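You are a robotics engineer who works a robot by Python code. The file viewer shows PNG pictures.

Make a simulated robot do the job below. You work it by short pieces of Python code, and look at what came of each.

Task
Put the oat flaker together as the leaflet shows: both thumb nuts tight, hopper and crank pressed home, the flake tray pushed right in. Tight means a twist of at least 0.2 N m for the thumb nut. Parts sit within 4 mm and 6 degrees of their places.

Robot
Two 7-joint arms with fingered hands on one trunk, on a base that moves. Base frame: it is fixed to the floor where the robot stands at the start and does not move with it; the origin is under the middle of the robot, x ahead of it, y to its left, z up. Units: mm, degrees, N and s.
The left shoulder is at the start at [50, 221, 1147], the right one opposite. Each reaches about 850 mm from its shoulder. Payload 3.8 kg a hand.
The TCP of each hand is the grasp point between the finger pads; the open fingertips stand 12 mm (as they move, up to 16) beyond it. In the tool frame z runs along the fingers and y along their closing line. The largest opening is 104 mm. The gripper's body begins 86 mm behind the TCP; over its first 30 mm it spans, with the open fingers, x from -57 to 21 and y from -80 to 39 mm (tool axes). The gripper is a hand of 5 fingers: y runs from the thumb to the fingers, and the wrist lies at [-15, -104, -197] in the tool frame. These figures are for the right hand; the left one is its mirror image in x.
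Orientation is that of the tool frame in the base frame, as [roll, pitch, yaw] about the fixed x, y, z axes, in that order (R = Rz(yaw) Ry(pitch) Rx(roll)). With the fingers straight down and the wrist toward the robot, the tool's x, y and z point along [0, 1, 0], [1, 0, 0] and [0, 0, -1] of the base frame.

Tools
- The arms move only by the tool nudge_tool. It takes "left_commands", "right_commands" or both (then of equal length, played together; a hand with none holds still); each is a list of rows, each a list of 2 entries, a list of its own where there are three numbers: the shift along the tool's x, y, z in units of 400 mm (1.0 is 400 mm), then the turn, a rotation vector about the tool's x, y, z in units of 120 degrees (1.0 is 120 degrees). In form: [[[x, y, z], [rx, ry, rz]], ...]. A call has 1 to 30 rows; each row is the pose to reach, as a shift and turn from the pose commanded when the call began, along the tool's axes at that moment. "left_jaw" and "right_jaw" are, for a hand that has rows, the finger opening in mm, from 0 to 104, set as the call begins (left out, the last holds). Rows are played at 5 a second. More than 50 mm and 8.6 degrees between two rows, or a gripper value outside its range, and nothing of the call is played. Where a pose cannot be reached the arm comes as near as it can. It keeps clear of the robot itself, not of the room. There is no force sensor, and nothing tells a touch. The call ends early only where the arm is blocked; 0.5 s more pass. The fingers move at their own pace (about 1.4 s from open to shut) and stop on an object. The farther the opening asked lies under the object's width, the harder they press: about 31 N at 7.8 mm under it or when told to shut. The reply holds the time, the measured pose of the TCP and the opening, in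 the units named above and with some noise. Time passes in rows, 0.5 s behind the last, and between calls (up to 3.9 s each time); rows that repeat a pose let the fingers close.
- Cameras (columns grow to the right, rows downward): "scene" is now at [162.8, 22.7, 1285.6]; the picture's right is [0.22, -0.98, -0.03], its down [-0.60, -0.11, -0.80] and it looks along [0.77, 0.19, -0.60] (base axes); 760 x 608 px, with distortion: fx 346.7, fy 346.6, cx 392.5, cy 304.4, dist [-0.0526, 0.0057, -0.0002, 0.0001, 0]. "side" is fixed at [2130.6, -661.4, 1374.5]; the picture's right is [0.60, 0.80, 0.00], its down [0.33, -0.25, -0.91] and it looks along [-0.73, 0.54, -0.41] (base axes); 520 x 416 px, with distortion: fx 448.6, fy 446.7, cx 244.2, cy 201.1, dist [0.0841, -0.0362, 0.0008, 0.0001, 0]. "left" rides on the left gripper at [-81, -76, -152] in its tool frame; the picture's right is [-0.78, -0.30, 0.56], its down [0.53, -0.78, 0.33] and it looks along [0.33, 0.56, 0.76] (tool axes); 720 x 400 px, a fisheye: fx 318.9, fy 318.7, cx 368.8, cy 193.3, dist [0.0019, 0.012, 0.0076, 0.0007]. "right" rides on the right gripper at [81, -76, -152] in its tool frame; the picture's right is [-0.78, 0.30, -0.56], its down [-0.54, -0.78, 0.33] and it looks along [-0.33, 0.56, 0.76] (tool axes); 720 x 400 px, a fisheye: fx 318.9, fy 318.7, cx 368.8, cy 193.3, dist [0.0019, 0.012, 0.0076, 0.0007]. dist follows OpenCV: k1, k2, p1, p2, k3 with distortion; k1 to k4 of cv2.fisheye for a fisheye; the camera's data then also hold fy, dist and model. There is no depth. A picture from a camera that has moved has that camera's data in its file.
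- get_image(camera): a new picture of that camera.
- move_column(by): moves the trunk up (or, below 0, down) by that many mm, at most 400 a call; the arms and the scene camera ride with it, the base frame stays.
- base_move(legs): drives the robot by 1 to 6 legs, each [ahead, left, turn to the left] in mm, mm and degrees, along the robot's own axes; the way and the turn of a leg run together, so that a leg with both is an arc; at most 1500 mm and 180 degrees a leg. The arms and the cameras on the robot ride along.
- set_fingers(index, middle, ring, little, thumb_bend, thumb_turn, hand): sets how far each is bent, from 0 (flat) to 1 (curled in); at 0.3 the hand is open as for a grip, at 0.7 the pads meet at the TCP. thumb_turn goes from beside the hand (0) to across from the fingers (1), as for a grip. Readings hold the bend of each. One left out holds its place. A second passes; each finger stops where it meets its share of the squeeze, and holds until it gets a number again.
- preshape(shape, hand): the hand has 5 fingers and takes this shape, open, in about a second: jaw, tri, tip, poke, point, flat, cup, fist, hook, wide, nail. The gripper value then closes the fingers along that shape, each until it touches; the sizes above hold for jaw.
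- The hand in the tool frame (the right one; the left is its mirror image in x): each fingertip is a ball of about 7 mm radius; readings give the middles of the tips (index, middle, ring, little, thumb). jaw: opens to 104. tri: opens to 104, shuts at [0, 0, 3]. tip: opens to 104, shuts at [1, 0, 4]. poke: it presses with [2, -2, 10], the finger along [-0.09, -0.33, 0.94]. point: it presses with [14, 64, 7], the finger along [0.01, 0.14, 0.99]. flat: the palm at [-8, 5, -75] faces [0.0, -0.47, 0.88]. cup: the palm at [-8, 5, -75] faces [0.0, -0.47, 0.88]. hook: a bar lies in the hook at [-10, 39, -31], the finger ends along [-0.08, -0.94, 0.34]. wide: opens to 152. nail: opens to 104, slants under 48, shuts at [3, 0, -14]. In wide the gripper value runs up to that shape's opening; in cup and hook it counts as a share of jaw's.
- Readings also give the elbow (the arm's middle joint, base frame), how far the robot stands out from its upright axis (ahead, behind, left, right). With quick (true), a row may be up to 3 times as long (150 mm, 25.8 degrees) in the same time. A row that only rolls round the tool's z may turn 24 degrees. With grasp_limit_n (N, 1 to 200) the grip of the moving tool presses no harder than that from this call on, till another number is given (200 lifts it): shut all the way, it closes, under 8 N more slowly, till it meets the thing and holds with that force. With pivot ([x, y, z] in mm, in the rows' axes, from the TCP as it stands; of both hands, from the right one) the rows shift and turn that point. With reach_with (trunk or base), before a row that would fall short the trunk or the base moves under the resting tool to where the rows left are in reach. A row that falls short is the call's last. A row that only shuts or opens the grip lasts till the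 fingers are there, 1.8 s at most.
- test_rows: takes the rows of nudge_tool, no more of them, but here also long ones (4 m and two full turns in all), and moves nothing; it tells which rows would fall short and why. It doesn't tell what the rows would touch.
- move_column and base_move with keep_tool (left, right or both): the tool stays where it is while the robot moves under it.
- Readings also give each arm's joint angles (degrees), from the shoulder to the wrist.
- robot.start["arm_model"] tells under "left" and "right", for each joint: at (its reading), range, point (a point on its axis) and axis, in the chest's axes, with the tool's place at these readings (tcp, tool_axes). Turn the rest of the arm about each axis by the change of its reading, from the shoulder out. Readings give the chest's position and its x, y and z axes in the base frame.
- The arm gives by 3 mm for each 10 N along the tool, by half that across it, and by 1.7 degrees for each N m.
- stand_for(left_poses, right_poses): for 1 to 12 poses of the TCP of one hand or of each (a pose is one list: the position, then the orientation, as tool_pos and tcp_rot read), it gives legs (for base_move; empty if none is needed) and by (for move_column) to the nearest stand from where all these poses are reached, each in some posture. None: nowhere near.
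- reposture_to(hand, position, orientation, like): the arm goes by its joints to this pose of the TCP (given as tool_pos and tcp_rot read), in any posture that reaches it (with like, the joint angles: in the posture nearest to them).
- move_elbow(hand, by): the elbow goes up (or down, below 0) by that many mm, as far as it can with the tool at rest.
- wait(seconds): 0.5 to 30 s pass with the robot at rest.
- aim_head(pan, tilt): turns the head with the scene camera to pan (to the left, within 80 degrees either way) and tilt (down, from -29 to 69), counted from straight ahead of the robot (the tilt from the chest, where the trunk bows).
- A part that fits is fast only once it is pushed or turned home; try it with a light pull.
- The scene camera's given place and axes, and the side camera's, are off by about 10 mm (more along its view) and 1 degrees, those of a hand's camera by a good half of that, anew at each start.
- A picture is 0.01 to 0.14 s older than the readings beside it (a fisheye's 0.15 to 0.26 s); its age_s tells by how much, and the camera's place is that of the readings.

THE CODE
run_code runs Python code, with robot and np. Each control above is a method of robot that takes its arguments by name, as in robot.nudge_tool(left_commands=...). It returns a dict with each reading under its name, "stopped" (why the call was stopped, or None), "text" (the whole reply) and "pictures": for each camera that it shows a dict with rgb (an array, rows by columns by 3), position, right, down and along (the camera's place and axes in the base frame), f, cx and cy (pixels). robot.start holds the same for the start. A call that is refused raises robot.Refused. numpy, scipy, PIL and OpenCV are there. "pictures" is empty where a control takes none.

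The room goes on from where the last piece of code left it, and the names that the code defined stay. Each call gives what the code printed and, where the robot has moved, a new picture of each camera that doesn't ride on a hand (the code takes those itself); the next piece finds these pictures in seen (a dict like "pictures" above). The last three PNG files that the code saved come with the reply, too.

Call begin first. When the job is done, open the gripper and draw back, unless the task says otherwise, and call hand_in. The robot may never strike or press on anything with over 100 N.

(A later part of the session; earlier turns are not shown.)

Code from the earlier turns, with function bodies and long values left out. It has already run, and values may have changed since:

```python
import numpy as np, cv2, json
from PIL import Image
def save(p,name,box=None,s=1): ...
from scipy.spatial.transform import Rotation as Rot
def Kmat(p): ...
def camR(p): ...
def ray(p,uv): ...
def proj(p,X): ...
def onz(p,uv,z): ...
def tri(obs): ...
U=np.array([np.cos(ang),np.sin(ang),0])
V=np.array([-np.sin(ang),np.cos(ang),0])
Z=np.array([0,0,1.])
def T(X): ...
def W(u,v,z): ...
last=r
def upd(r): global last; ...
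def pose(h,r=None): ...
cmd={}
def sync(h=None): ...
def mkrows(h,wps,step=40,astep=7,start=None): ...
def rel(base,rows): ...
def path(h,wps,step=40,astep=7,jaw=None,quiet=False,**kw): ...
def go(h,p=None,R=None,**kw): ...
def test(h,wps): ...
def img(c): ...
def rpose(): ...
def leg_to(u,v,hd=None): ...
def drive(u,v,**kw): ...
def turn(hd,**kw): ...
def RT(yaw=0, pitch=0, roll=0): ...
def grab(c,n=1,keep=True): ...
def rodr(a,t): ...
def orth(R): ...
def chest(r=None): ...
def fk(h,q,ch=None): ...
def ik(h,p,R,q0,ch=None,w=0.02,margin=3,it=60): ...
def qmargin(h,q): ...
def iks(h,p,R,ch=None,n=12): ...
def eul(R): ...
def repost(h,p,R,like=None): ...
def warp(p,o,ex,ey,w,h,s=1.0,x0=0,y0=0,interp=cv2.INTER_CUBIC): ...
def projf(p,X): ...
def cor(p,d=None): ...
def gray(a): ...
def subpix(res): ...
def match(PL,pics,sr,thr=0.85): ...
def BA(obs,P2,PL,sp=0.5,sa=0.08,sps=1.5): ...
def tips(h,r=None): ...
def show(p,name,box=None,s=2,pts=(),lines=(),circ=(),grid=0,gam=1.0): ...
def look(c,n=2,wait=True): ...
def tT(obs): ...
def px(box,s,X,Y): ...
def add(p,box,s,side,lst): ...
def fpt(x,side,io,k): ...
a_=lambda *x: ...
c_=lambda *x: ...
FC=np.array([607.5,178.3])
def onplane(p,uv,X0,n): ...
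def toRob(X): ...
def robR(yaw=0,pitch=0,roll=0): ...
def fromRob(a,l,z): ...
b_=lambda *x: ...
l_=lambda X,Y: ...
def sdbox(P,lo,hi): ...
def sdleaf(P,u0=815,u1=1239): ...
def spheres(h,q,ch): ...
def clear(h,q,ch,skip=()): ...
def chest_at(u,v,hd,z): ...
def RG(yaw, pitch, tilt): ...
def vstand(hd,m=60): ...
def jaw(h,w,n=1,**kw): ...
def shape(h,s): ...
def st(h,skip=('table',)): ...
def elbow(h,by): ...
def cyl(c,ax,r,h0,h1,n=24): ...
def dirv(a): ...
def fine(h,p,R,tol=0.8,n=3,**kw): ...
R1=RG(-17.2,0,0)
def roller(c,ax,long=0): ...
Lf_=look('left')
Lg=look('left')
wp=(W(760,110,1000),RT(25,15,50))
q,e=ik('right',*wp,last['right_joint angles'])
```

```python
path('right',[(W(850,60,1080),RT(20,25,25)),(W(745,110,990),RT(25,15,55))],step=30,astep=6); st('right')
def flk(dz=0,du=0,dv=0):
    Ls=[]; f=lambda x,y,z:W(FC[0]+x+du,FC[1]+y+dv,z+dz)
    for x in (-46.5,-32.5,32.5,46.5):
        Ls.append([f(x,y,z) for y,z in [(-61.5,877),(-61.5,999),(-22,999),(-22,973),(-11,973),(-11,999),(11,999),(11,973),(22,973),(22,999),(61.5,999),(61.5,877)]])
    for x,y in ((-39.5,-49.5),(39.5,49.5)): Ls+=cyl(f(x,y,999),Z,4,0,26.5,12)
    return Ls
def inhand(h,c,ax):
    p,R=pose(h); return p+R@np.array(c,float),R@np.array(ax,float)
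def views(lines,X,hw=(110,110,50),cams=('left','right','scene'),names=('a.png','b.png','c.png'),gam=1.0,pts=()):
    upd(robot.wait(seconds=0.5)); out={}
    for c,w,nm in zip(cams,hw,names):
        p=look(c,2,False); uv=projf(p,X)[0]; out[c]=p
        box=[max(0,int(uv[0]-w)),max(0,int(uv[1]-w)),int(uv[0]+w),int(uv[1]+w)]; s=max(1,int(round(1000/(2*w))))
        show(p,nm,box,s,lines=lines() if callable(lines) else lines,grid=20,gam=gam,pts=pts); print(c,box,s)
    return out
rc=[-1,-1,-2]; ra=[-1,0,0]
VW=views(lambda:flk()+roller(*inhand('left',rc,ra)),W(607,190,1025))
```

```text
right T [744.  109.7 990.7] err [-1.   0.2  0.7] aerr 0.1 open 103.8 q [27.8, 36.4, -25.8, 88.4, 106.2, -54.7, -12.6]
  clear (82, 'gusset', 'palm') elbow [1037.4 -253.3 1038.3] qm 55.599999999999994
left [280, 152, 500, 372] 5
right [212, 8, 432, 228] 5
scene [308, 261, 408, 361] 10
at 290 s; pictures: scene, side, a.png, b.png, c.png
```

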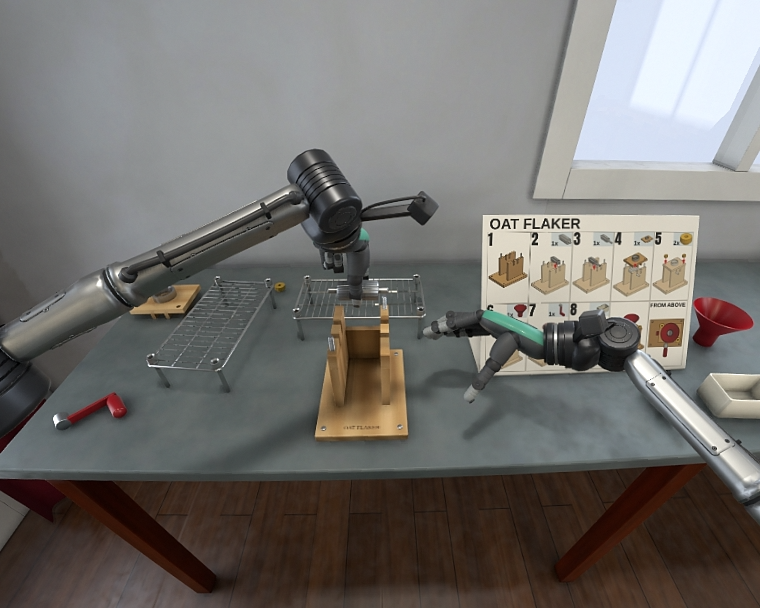

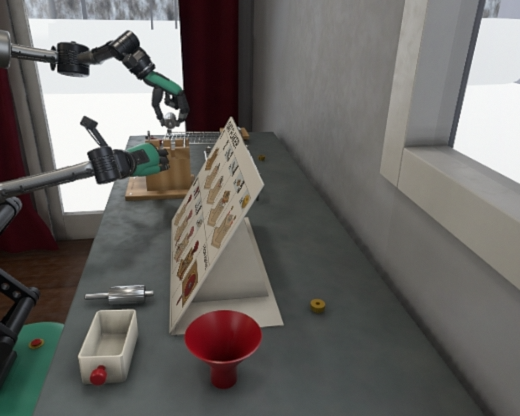

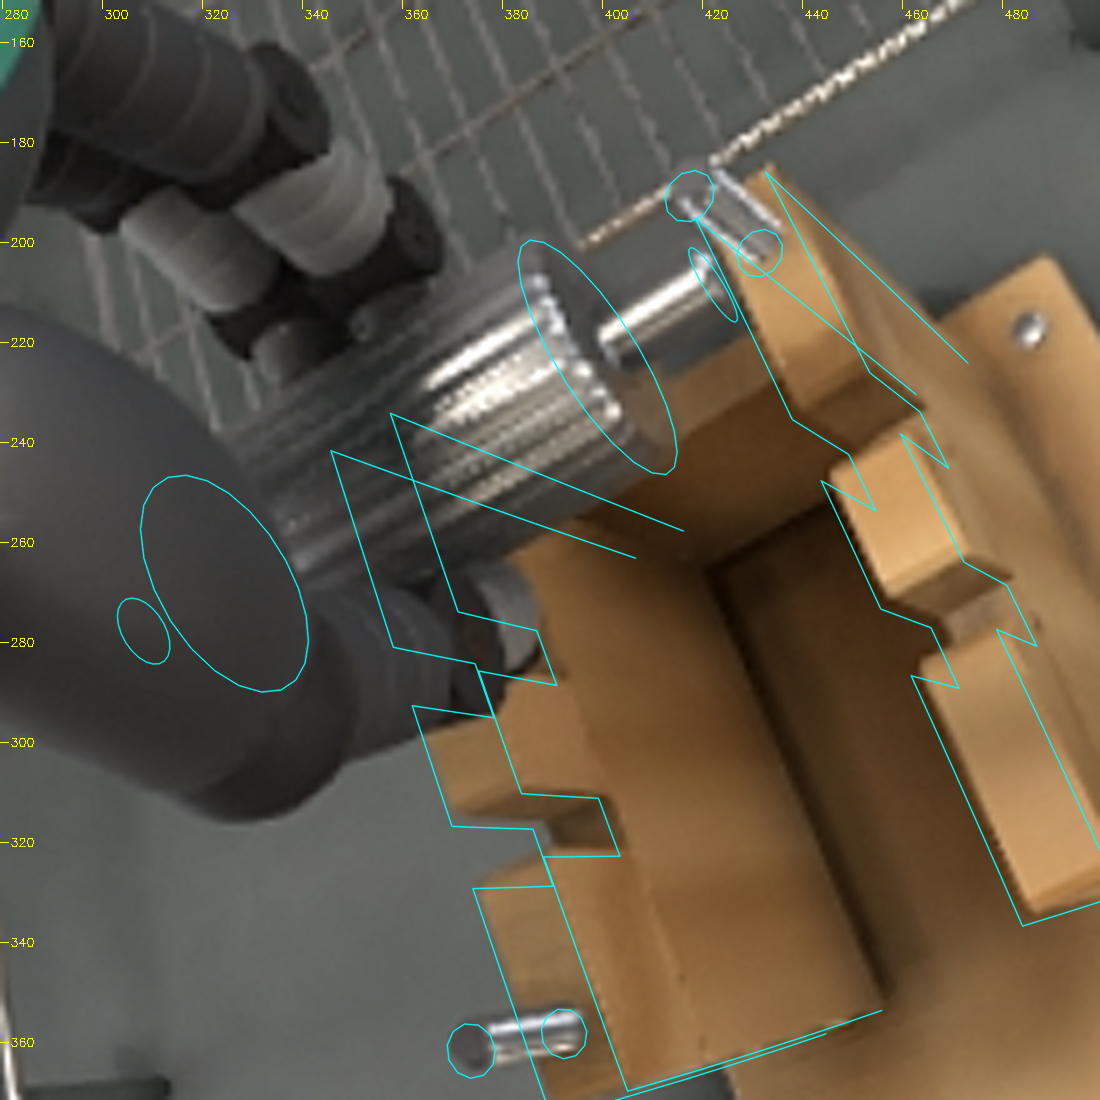

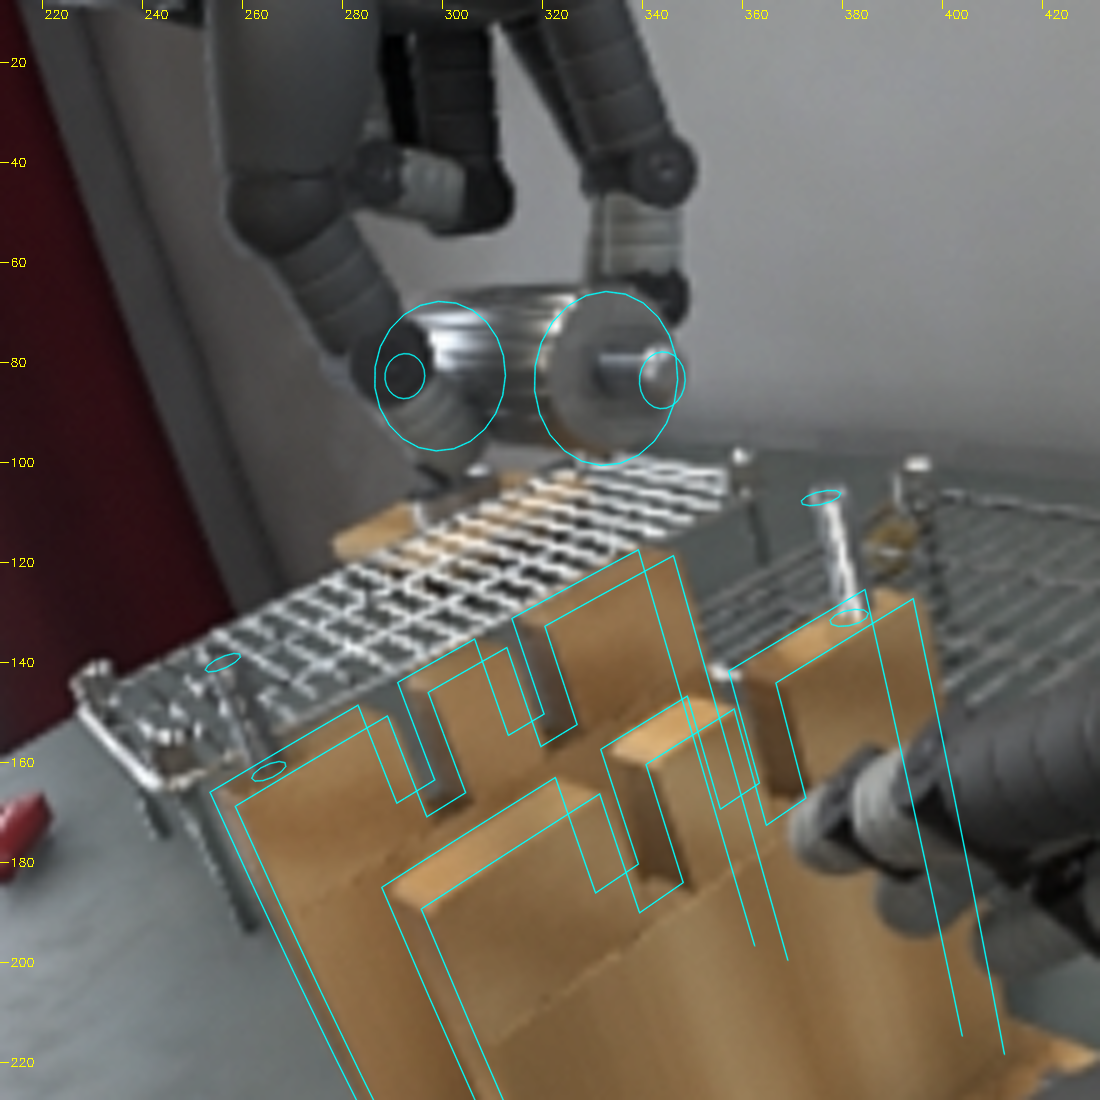

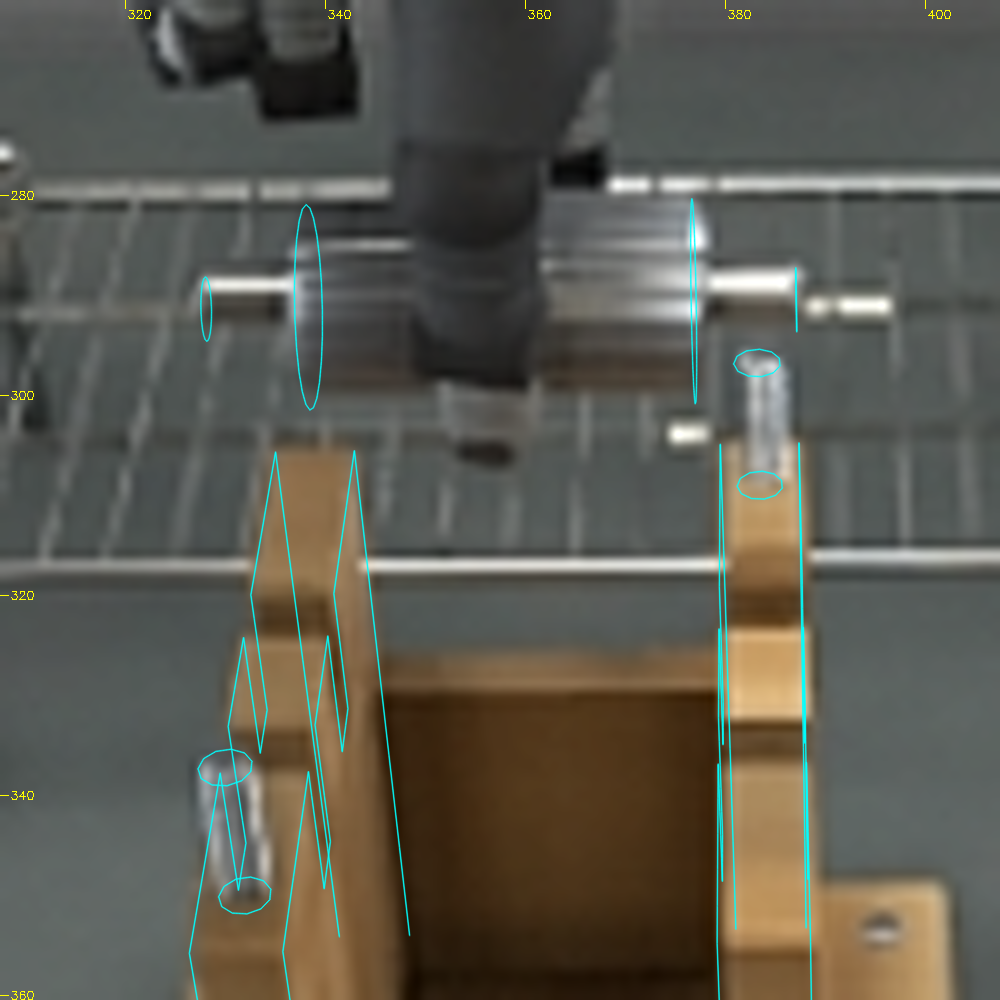

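```python
FC=np.array([608.4,179.4]); rc=[-1,-0.8,-3]
fine('left',W(607.4,196.7,1020),RT(0,0),step=8)
fine('left',W(607.4,196.7,1004),RT(0,0),step=4)
VW=views(lambda:roller(*inhand('left',rc,ra)),W(607,195,1000),hw=(90,70,45))
```

```text
left T [ 608.   197.  1019.1] err [ 0.6  0.3 -0.9] aerr 0.4 open 20.2 q [74.3, 26.7, -71.2, 88.3, 41.7, -79.5, 59.3]
left T [ 605.9  195.2 1003.5] err [-1.5 -1.5 -0.5] aerr 0.3 open 20.7 q [73.0, 26.7, -71.8, 87.9, 40.5, -78.4, 59.3]
left [276, 159, 456, 339] 6
right [263, 68, 403, 208] 7
scene [314, 276, 404, 366] 11
at 299 s; pictures: scene, side, a.png, b.png, c.png
```

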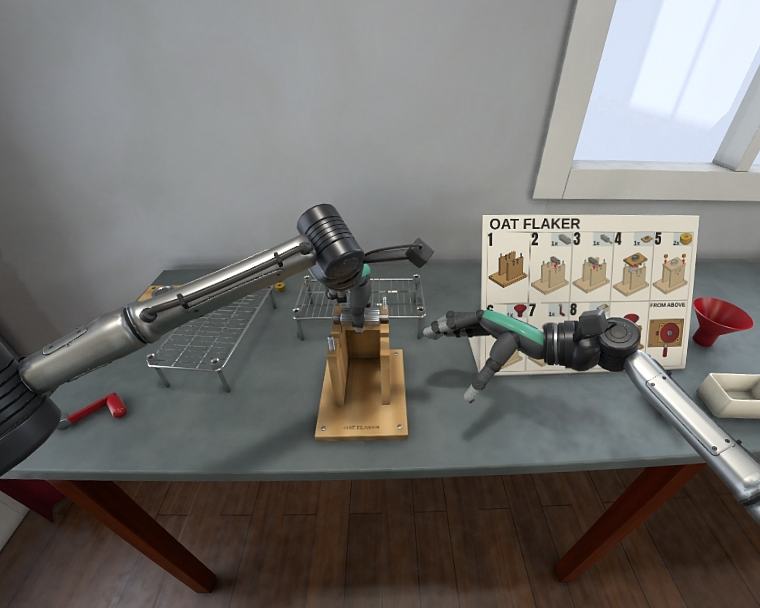

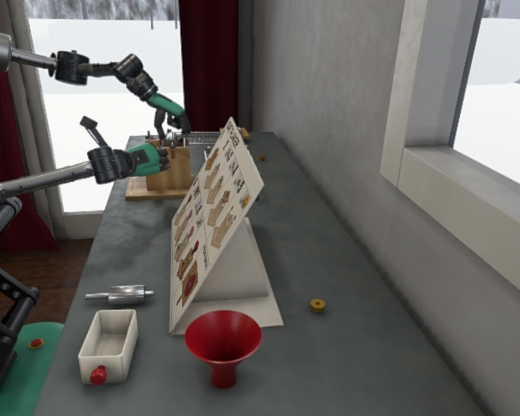

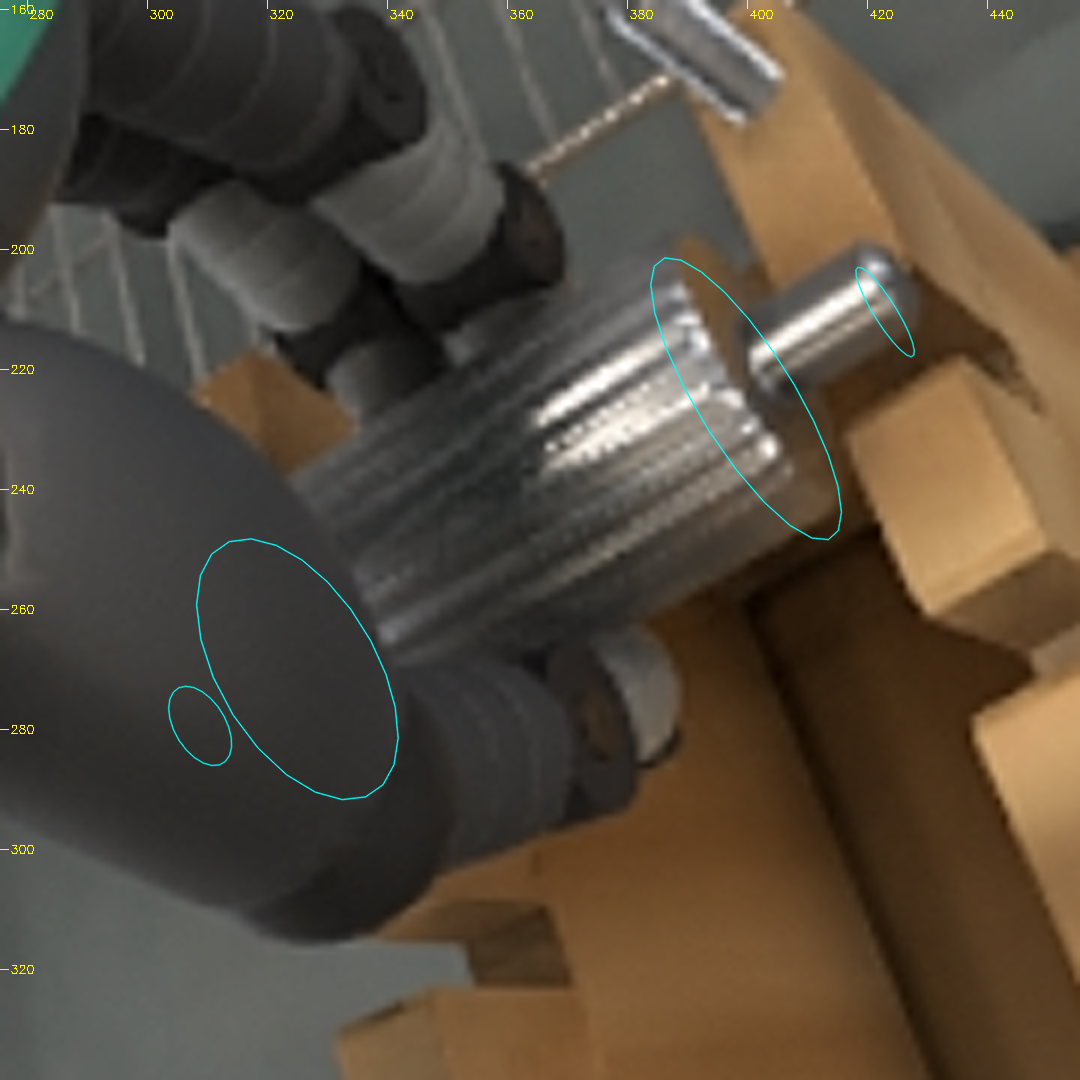

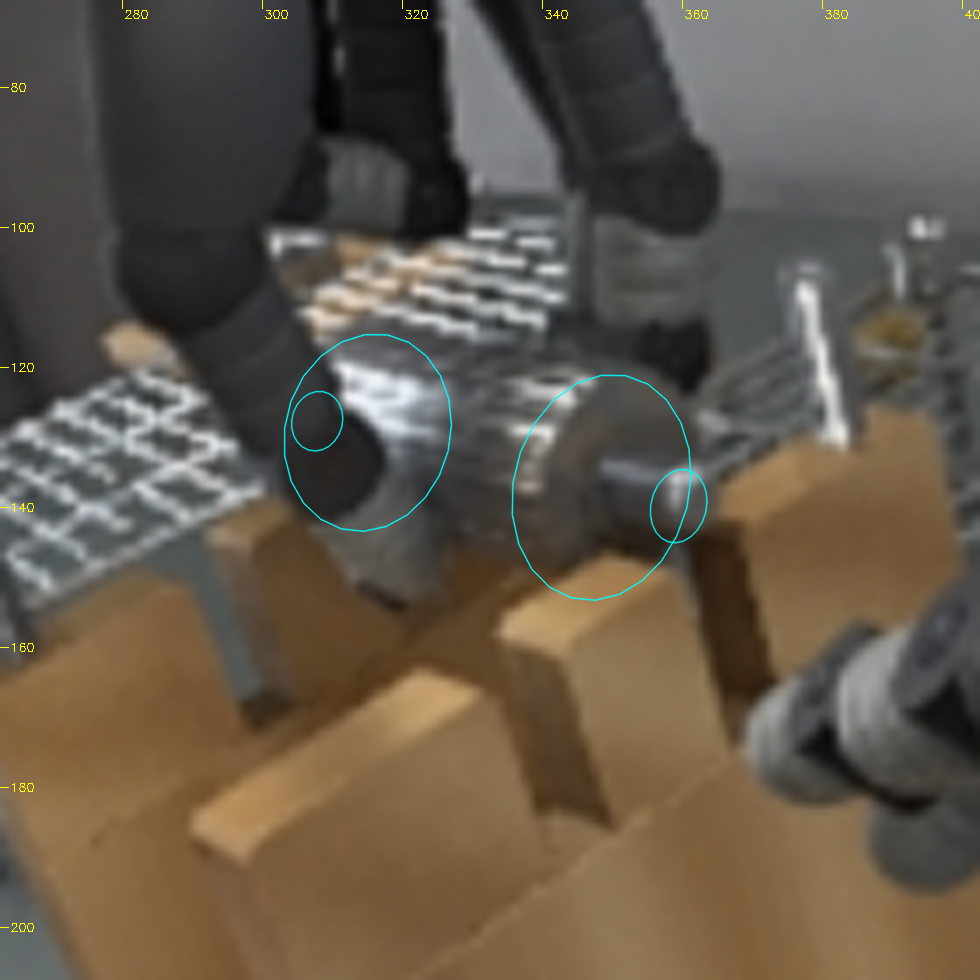

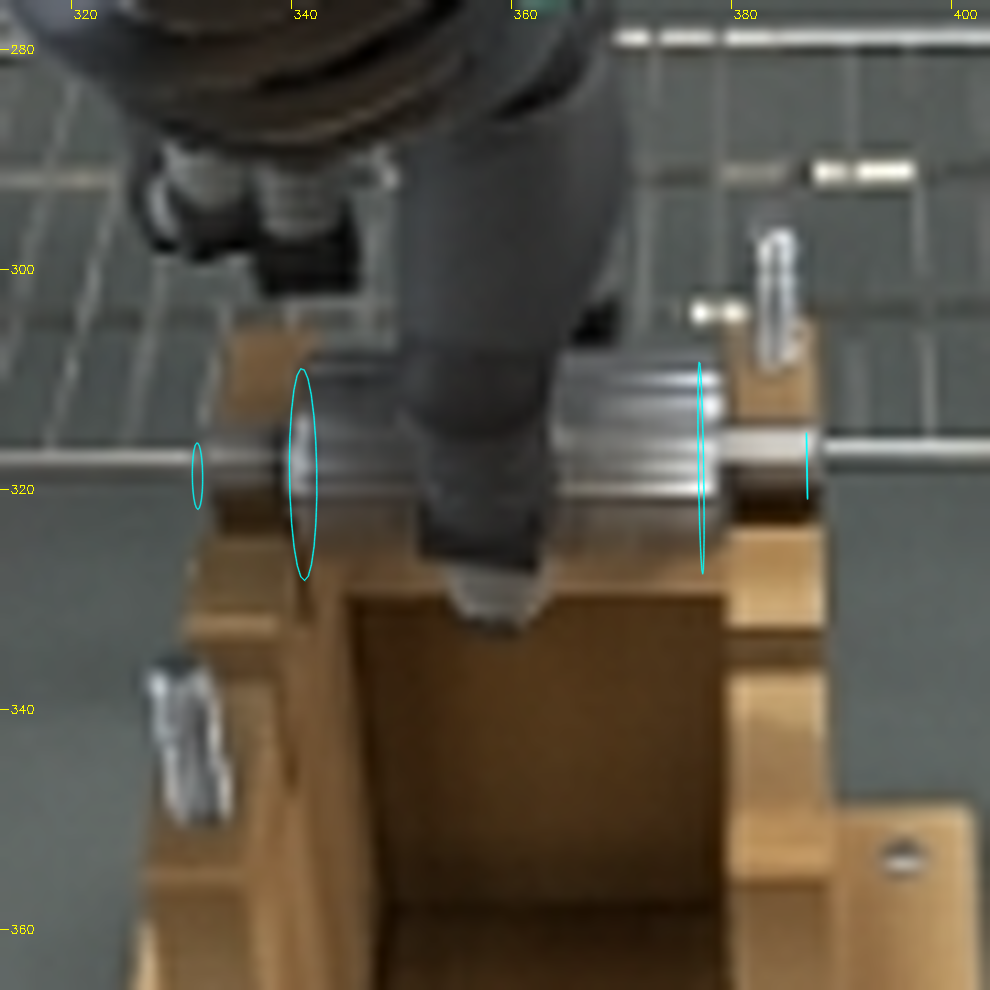

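```python
def creep(h,d,n,show_=True,lim=3.0):
    d=np.array(d,float); e0=pose(h)[0]-cmd[h][0]; un=d/np.linalg.norm(d)
    for i in range(n):
        go(h,cmd[h][0]+d,None,quiet=True,step=4)
        p,R=pose(h); e=p-cmd[h][0]-e0; lag=-e@un
        if show_: print('T',T(p),'lag %.1f'%lag,'e',np.array([e@U,e@V,e[2]]),'a %.1f'%np.degrees(Rot.from_matrix(R.T@cmd[h][1]).magnitude()),'open',last[h+'_opening'],last[h+'_fingertips'][0],last[h+'_fingertips'][4])
        if lag>lim or last['stopped']: print('held up'); break
creep('left',-4*Z+0.3*V,4)
VW=views(lambda:roller(*inhand('left',rc,ra)),W(607,195,990),hw=(90,70,45))
```

```text
T [606.  199.5 998.8] lag -0.9 e [ 0.2  3.9 -0.6] a 0.3 open 20.7 [-9.3, 16.3, 4.0] [-1.5, -19.0, 3.0]
T [606.2 198.  995.4] lag -0.2 e [0.4 2.1 0. ] a 0.2 open 20.9 [-9.3, 16.3, 4.0] [1.0, -19.9, 2.7]
T [607.8 199.9 990.6] lag -1.1 e [ 2.   3.7 -0.8] a 0.4 open 20.6 [-9.2, 15.6, 4.2] [1.7, -17.9, 2.5]
T [603.3 198.8 986.7] lag -0.9 e [-2.5  2.3 -0.7] a 0.3 open 15.5 [-7.7, 12.6, 3.8] [0.3, -12.9, 0.7]
left [270, 157, 450, 337] 6
right [266, 76, 406, 216] 7
scene [315, 281, 405, 371] 11
at 303 s; pictures: scene, side, a.png, b.png, c.png
```

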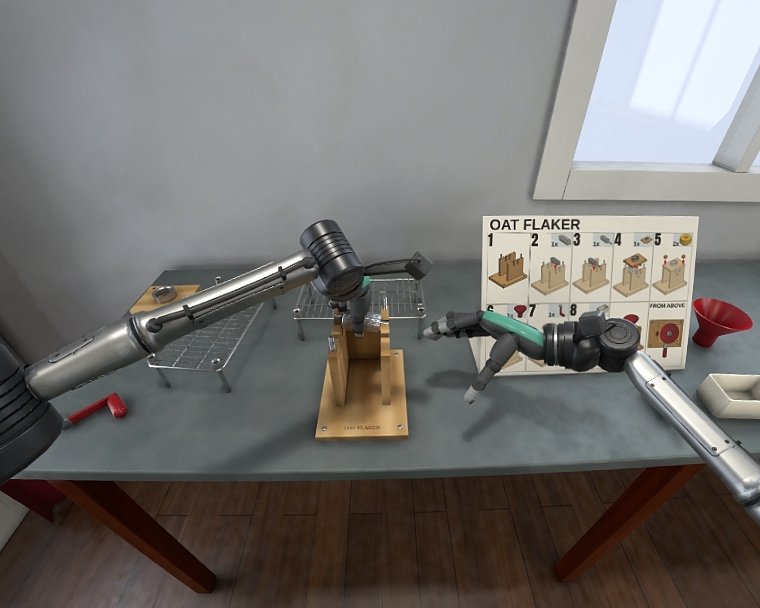

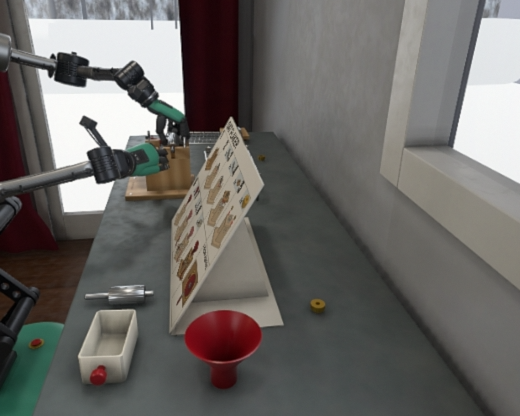

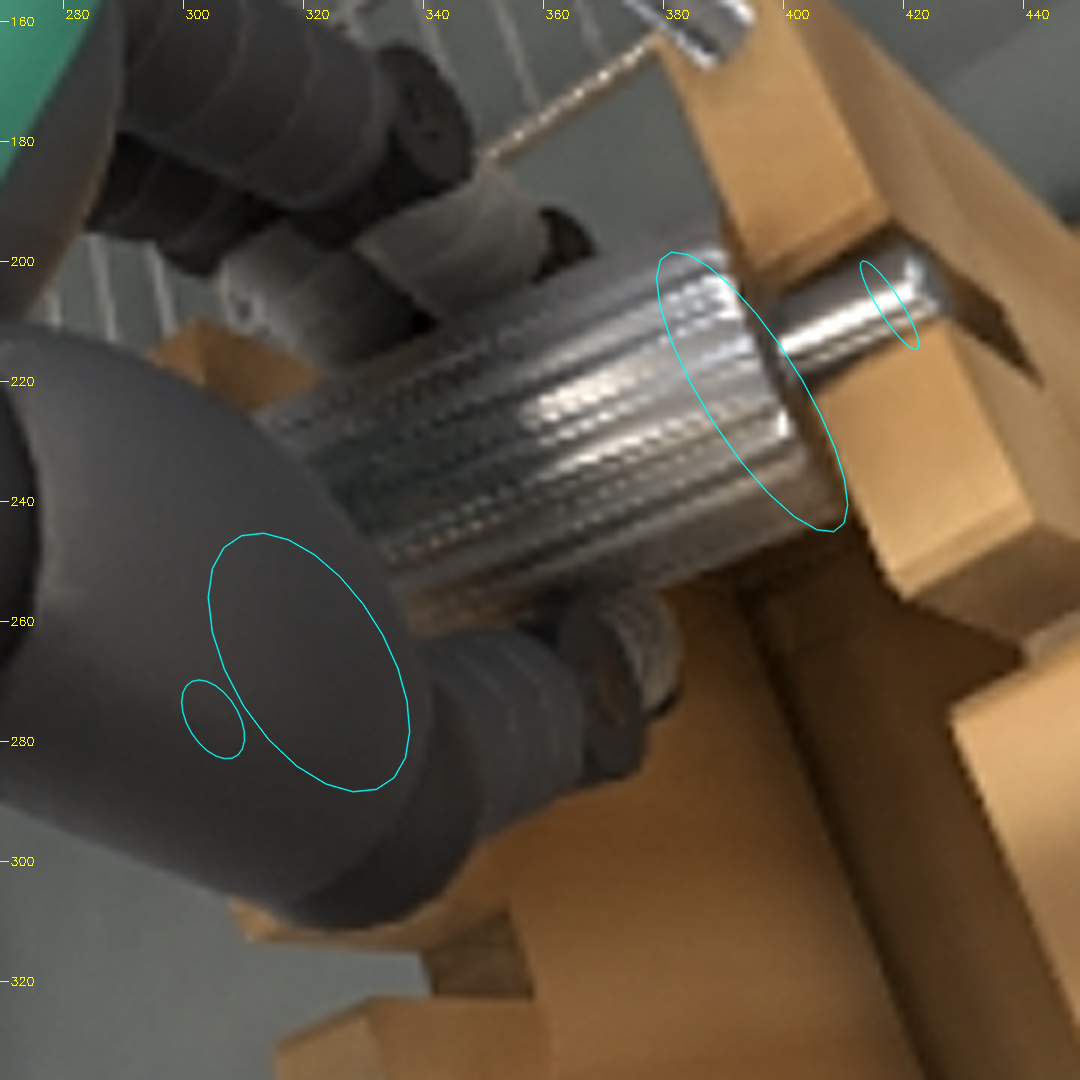

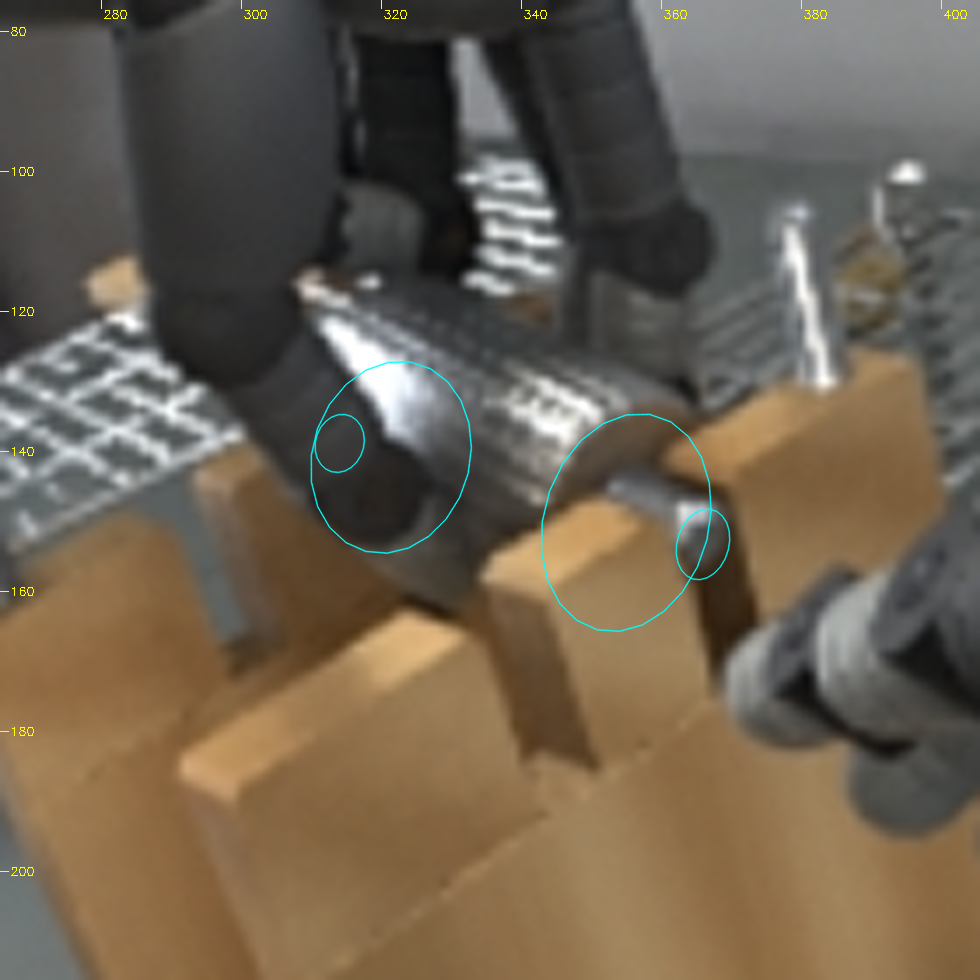

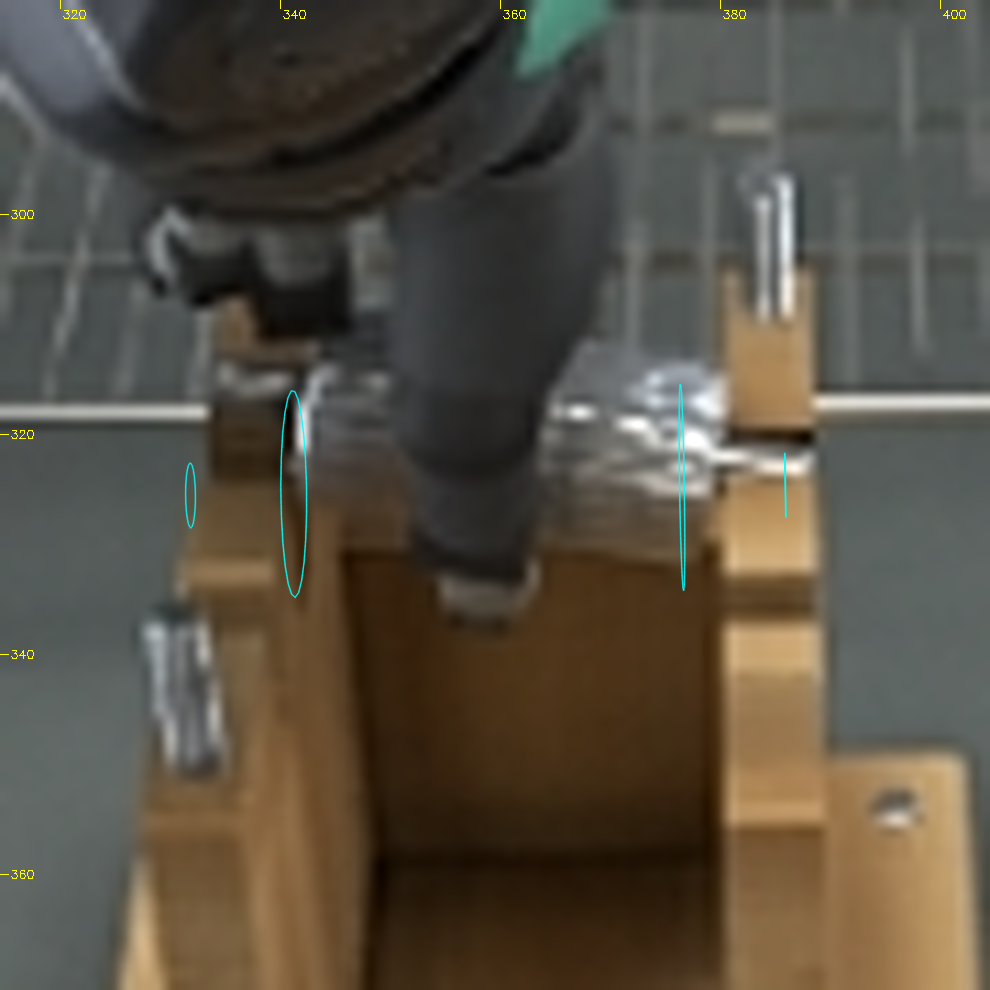

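```python
s_=lambda *x:px((315,281),11,*x); r_=lambda *x:px((266,76),7,*x); k_=lambda *x:px((270,157),6,*x)
print('left end'); tT([(VW['scene'],s_(216,383)),(VW['right'],r_(310,290))])
print('right end'); tT([(VW['scene'],s_(810,464)),(VW['right'],r_(695,528)),(VW['left'],k_(922,282))])
print(T(pose('left')[0]),T(cmd['left'][0]),T(tips('left')))
show(VW['right'],'a.png',(280,95,390,185),12,gam=0.6,grid=10)
show(VW['scene'],'b.png',(325,295,395,345),18,gam=0.7,grid=10)
```

```text
left end
[ 565.5  196.  1017.1] [2.8 2.8]
right end
[654.7 195.1 995.3] [0.9 0.8 0.8]
[603.3 198.8 986.6] [607.4 200.1 987.3] [[ 610.9  211.4  982.7]
 [ 593.7  208.6  984.6]
 [ 578.9  194.9 1052.8]
 [ 566.5  193.6 1057.7]
 [ 603.   185.9  986. ]]
at 303 s; pictures: a.png, b.png
```

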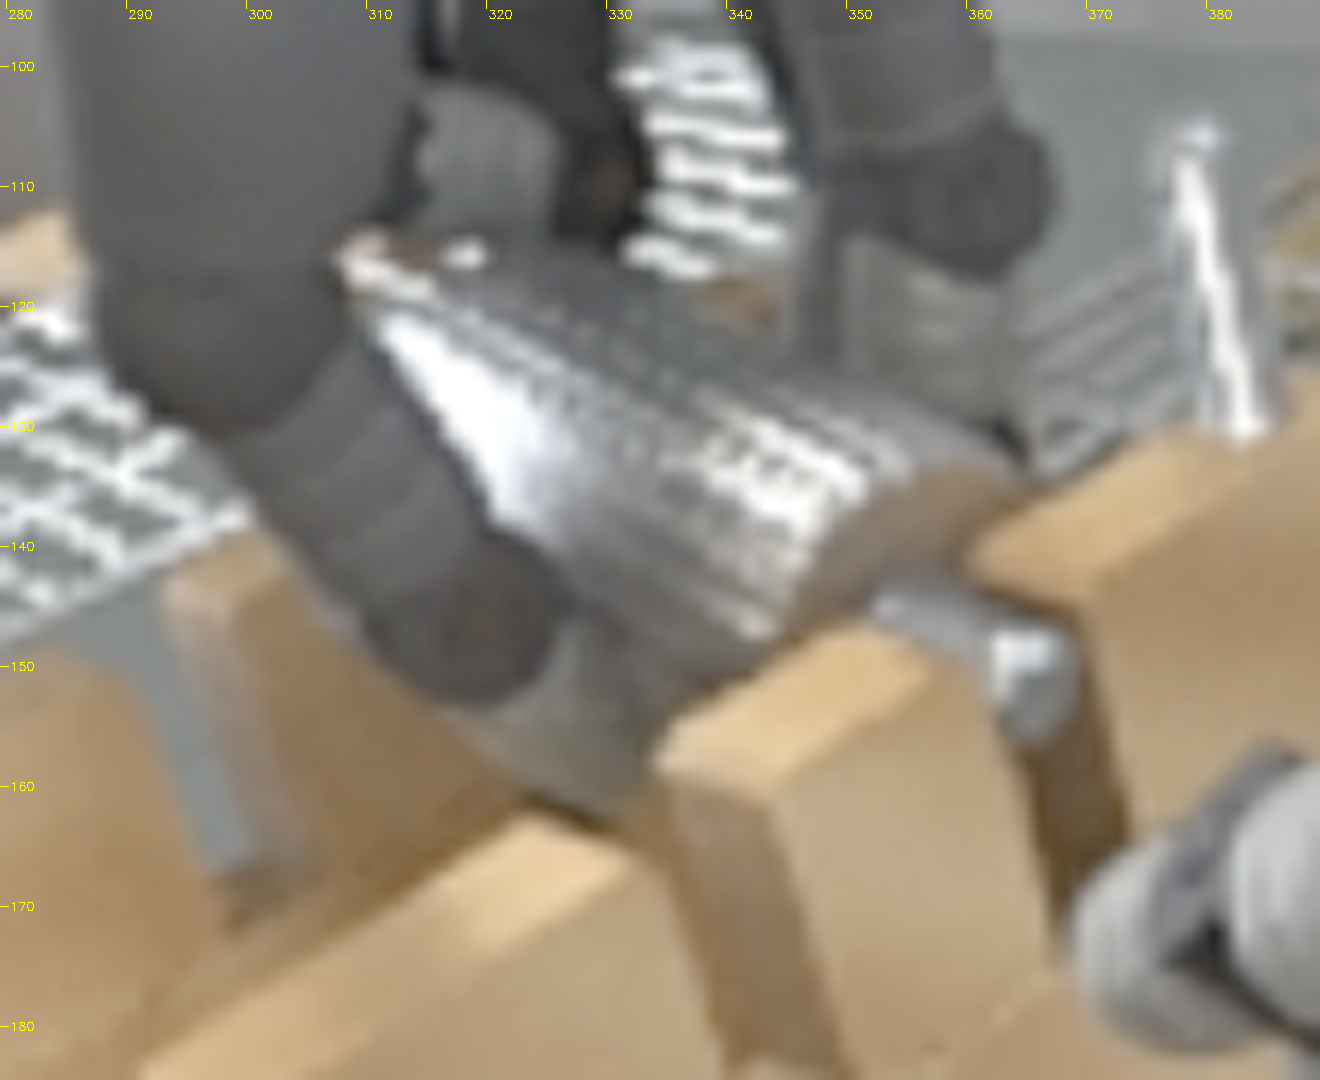

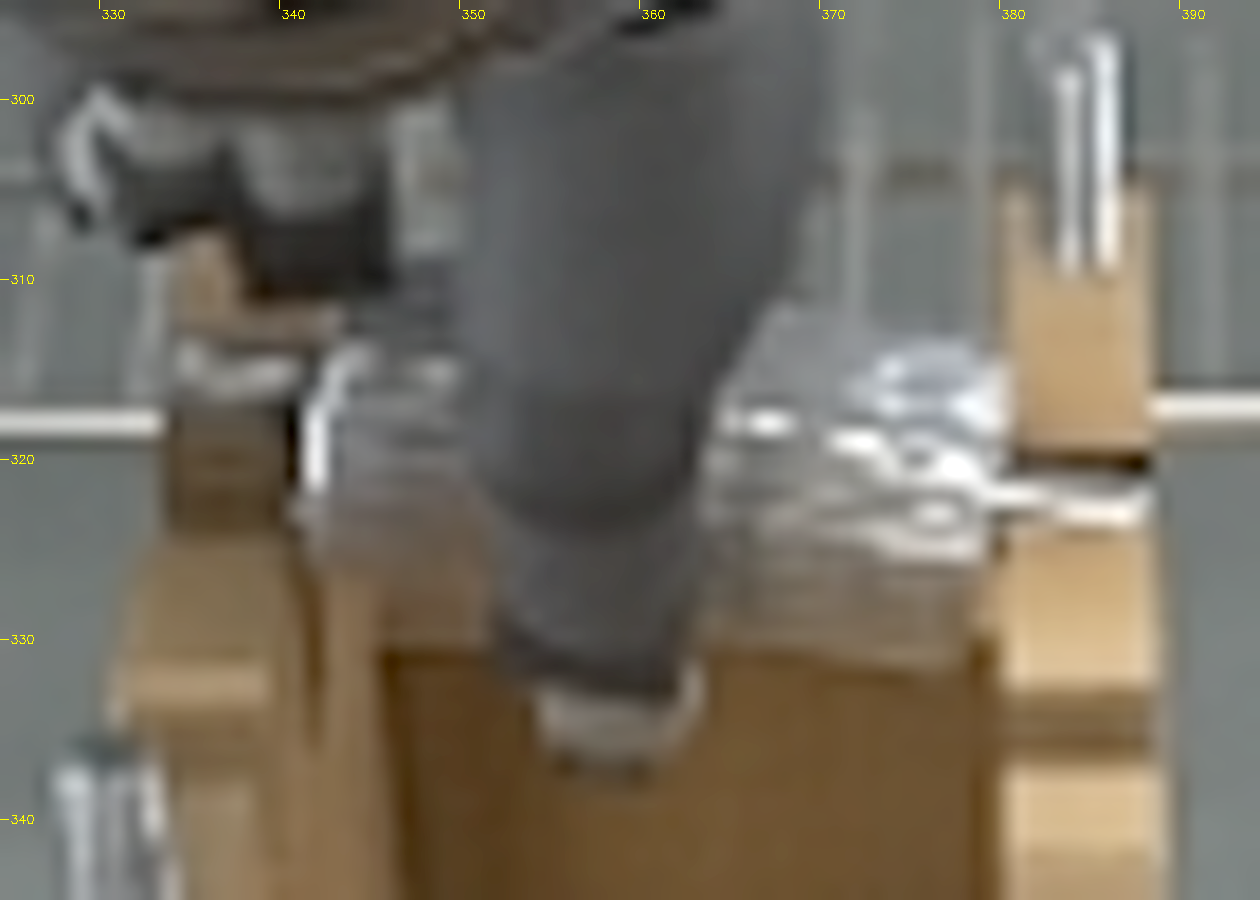

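```python
rows_=[]
for a,b in [((563,204,1003.5),(654.7,195.1,995.3)),((564.5,196,1013),(654.7,195.1,995.3))]:
    a=W(*a);b=W(*b); ax=(b-a)/np.linalg.norm(b-a); Ls=roller((a+b)/2,ax)
    rows_.append(np.hstack([cv2.resize(show(VW['right'],None,(290,100,380,170),7,lines=Ls,gam=.7),(630,490)),cv2.resize(show(VW['scene'],None,(328,298,392,342),10,lines=Ls,gam=.7),(713,490))]))
    show(VW['left'],'b.png' if len(rows_)==1 else 'c.png',(290,170,450,290),5,lines=Ls,gam=.7)
Image.fromarray(np.vstack(rows_)).save('a.png')
```

```text
at 303 s; pictures: b.png, c.png, a.png
```

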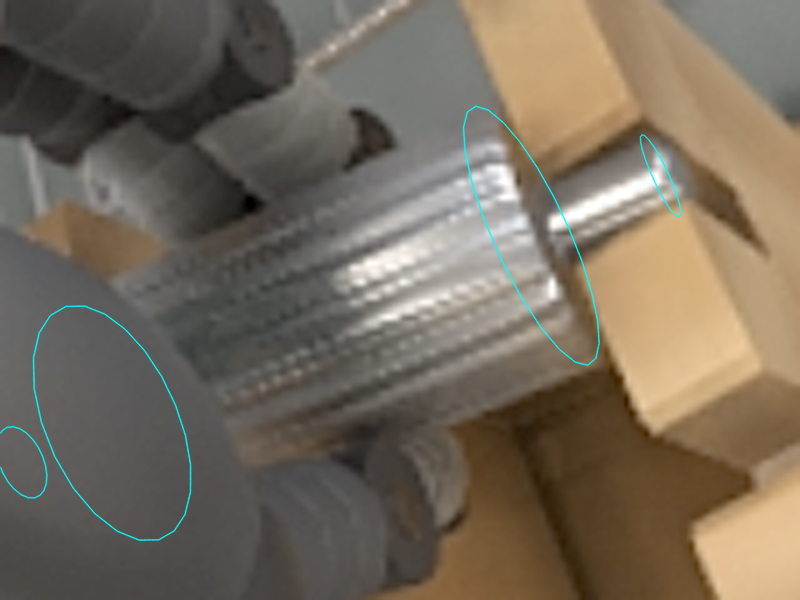

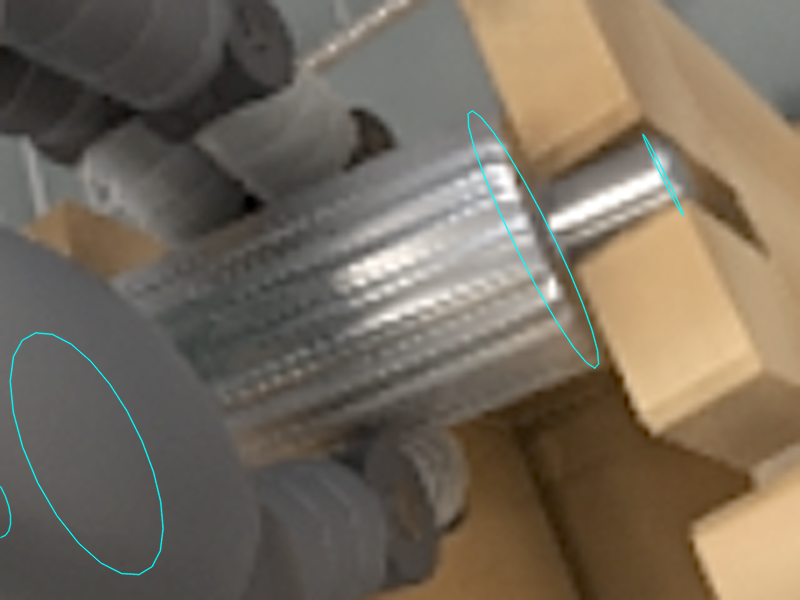

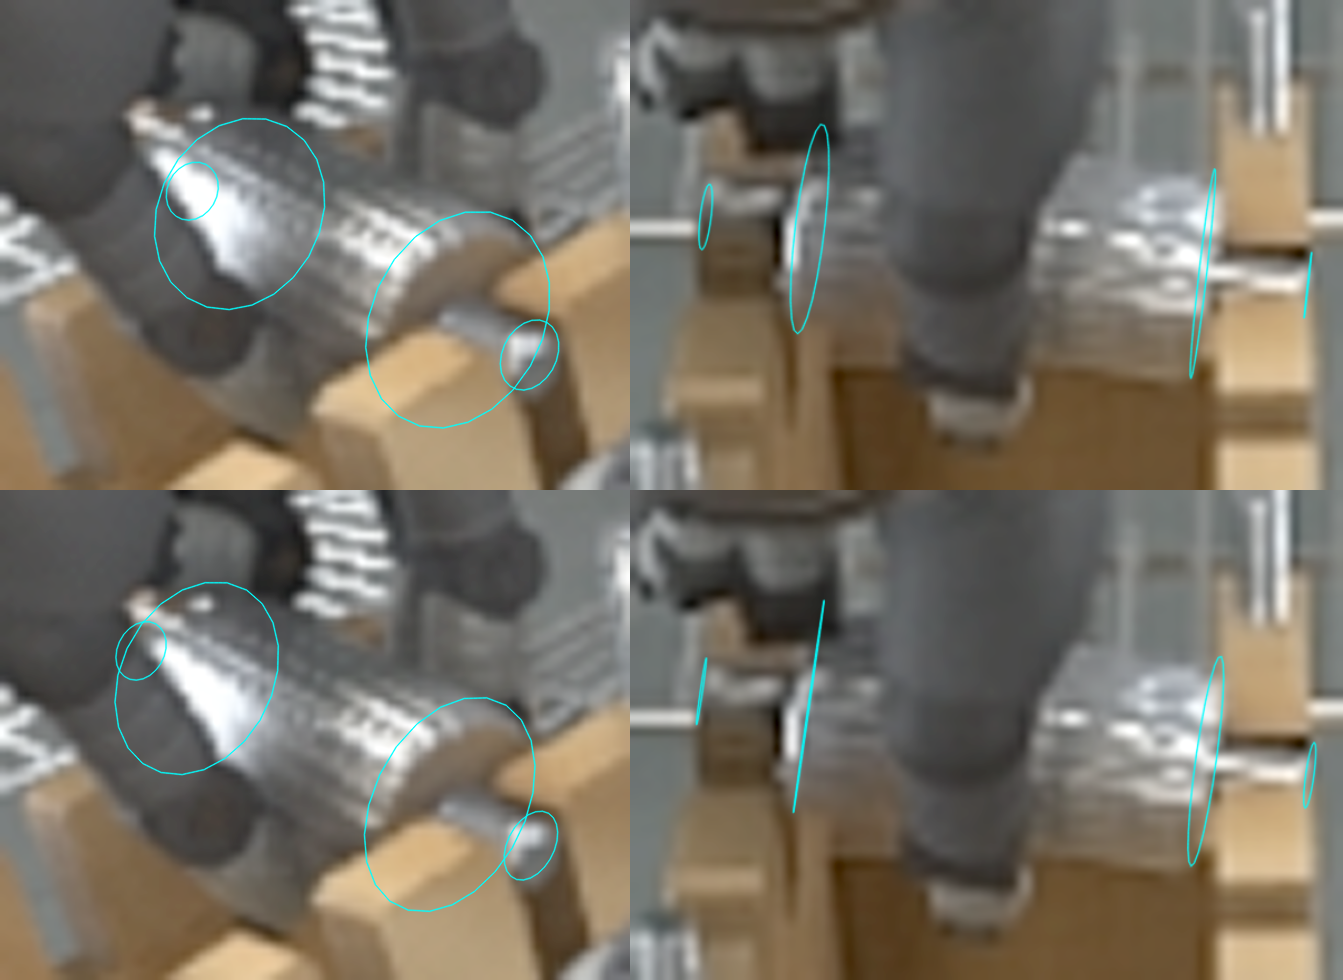

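```python
creep('left',-2.5*V+1*Z,2,lim=5)
VW=views([],W(607,195,995),hw=(90,60,40),gam=.7)
print(T(pose('left')[0]),T(cmd['left'][0]),T(tips('left')))
```

```text
T [603.9 196.  986.7] lag 0.0 e [ 0.7 -0.3 -0.9] a 0.3 open 14.5 [-7.7, 12.6, 3.8] [0.3, -12.9, 0.7]
T [604.8 194.9 986.7] lag 1.7 e [ 1.6  1.1 -1.9] a 0.4 open 14.5 [-8.5, 12.5, 3.2] [-1.6, -12.6, 0.8]
left [267, 151, 447, 331] 6
right [274, 82, 394, 202] 8
scene [320, 283, 400, 363] 12
[604.8 194.7 986.8] [607.4 195.1 989.3] [[ 613.2  207.3  983.5]
 [ 595.3  205.5  983.8]
 [ 580.5  190.9 1053. ]
 [ 568.1  189.6 1057.9]
 [ 606.5  182.1  986.1]]
at 305 s; pictures: scene, side, a.png, b.png, c.png
```

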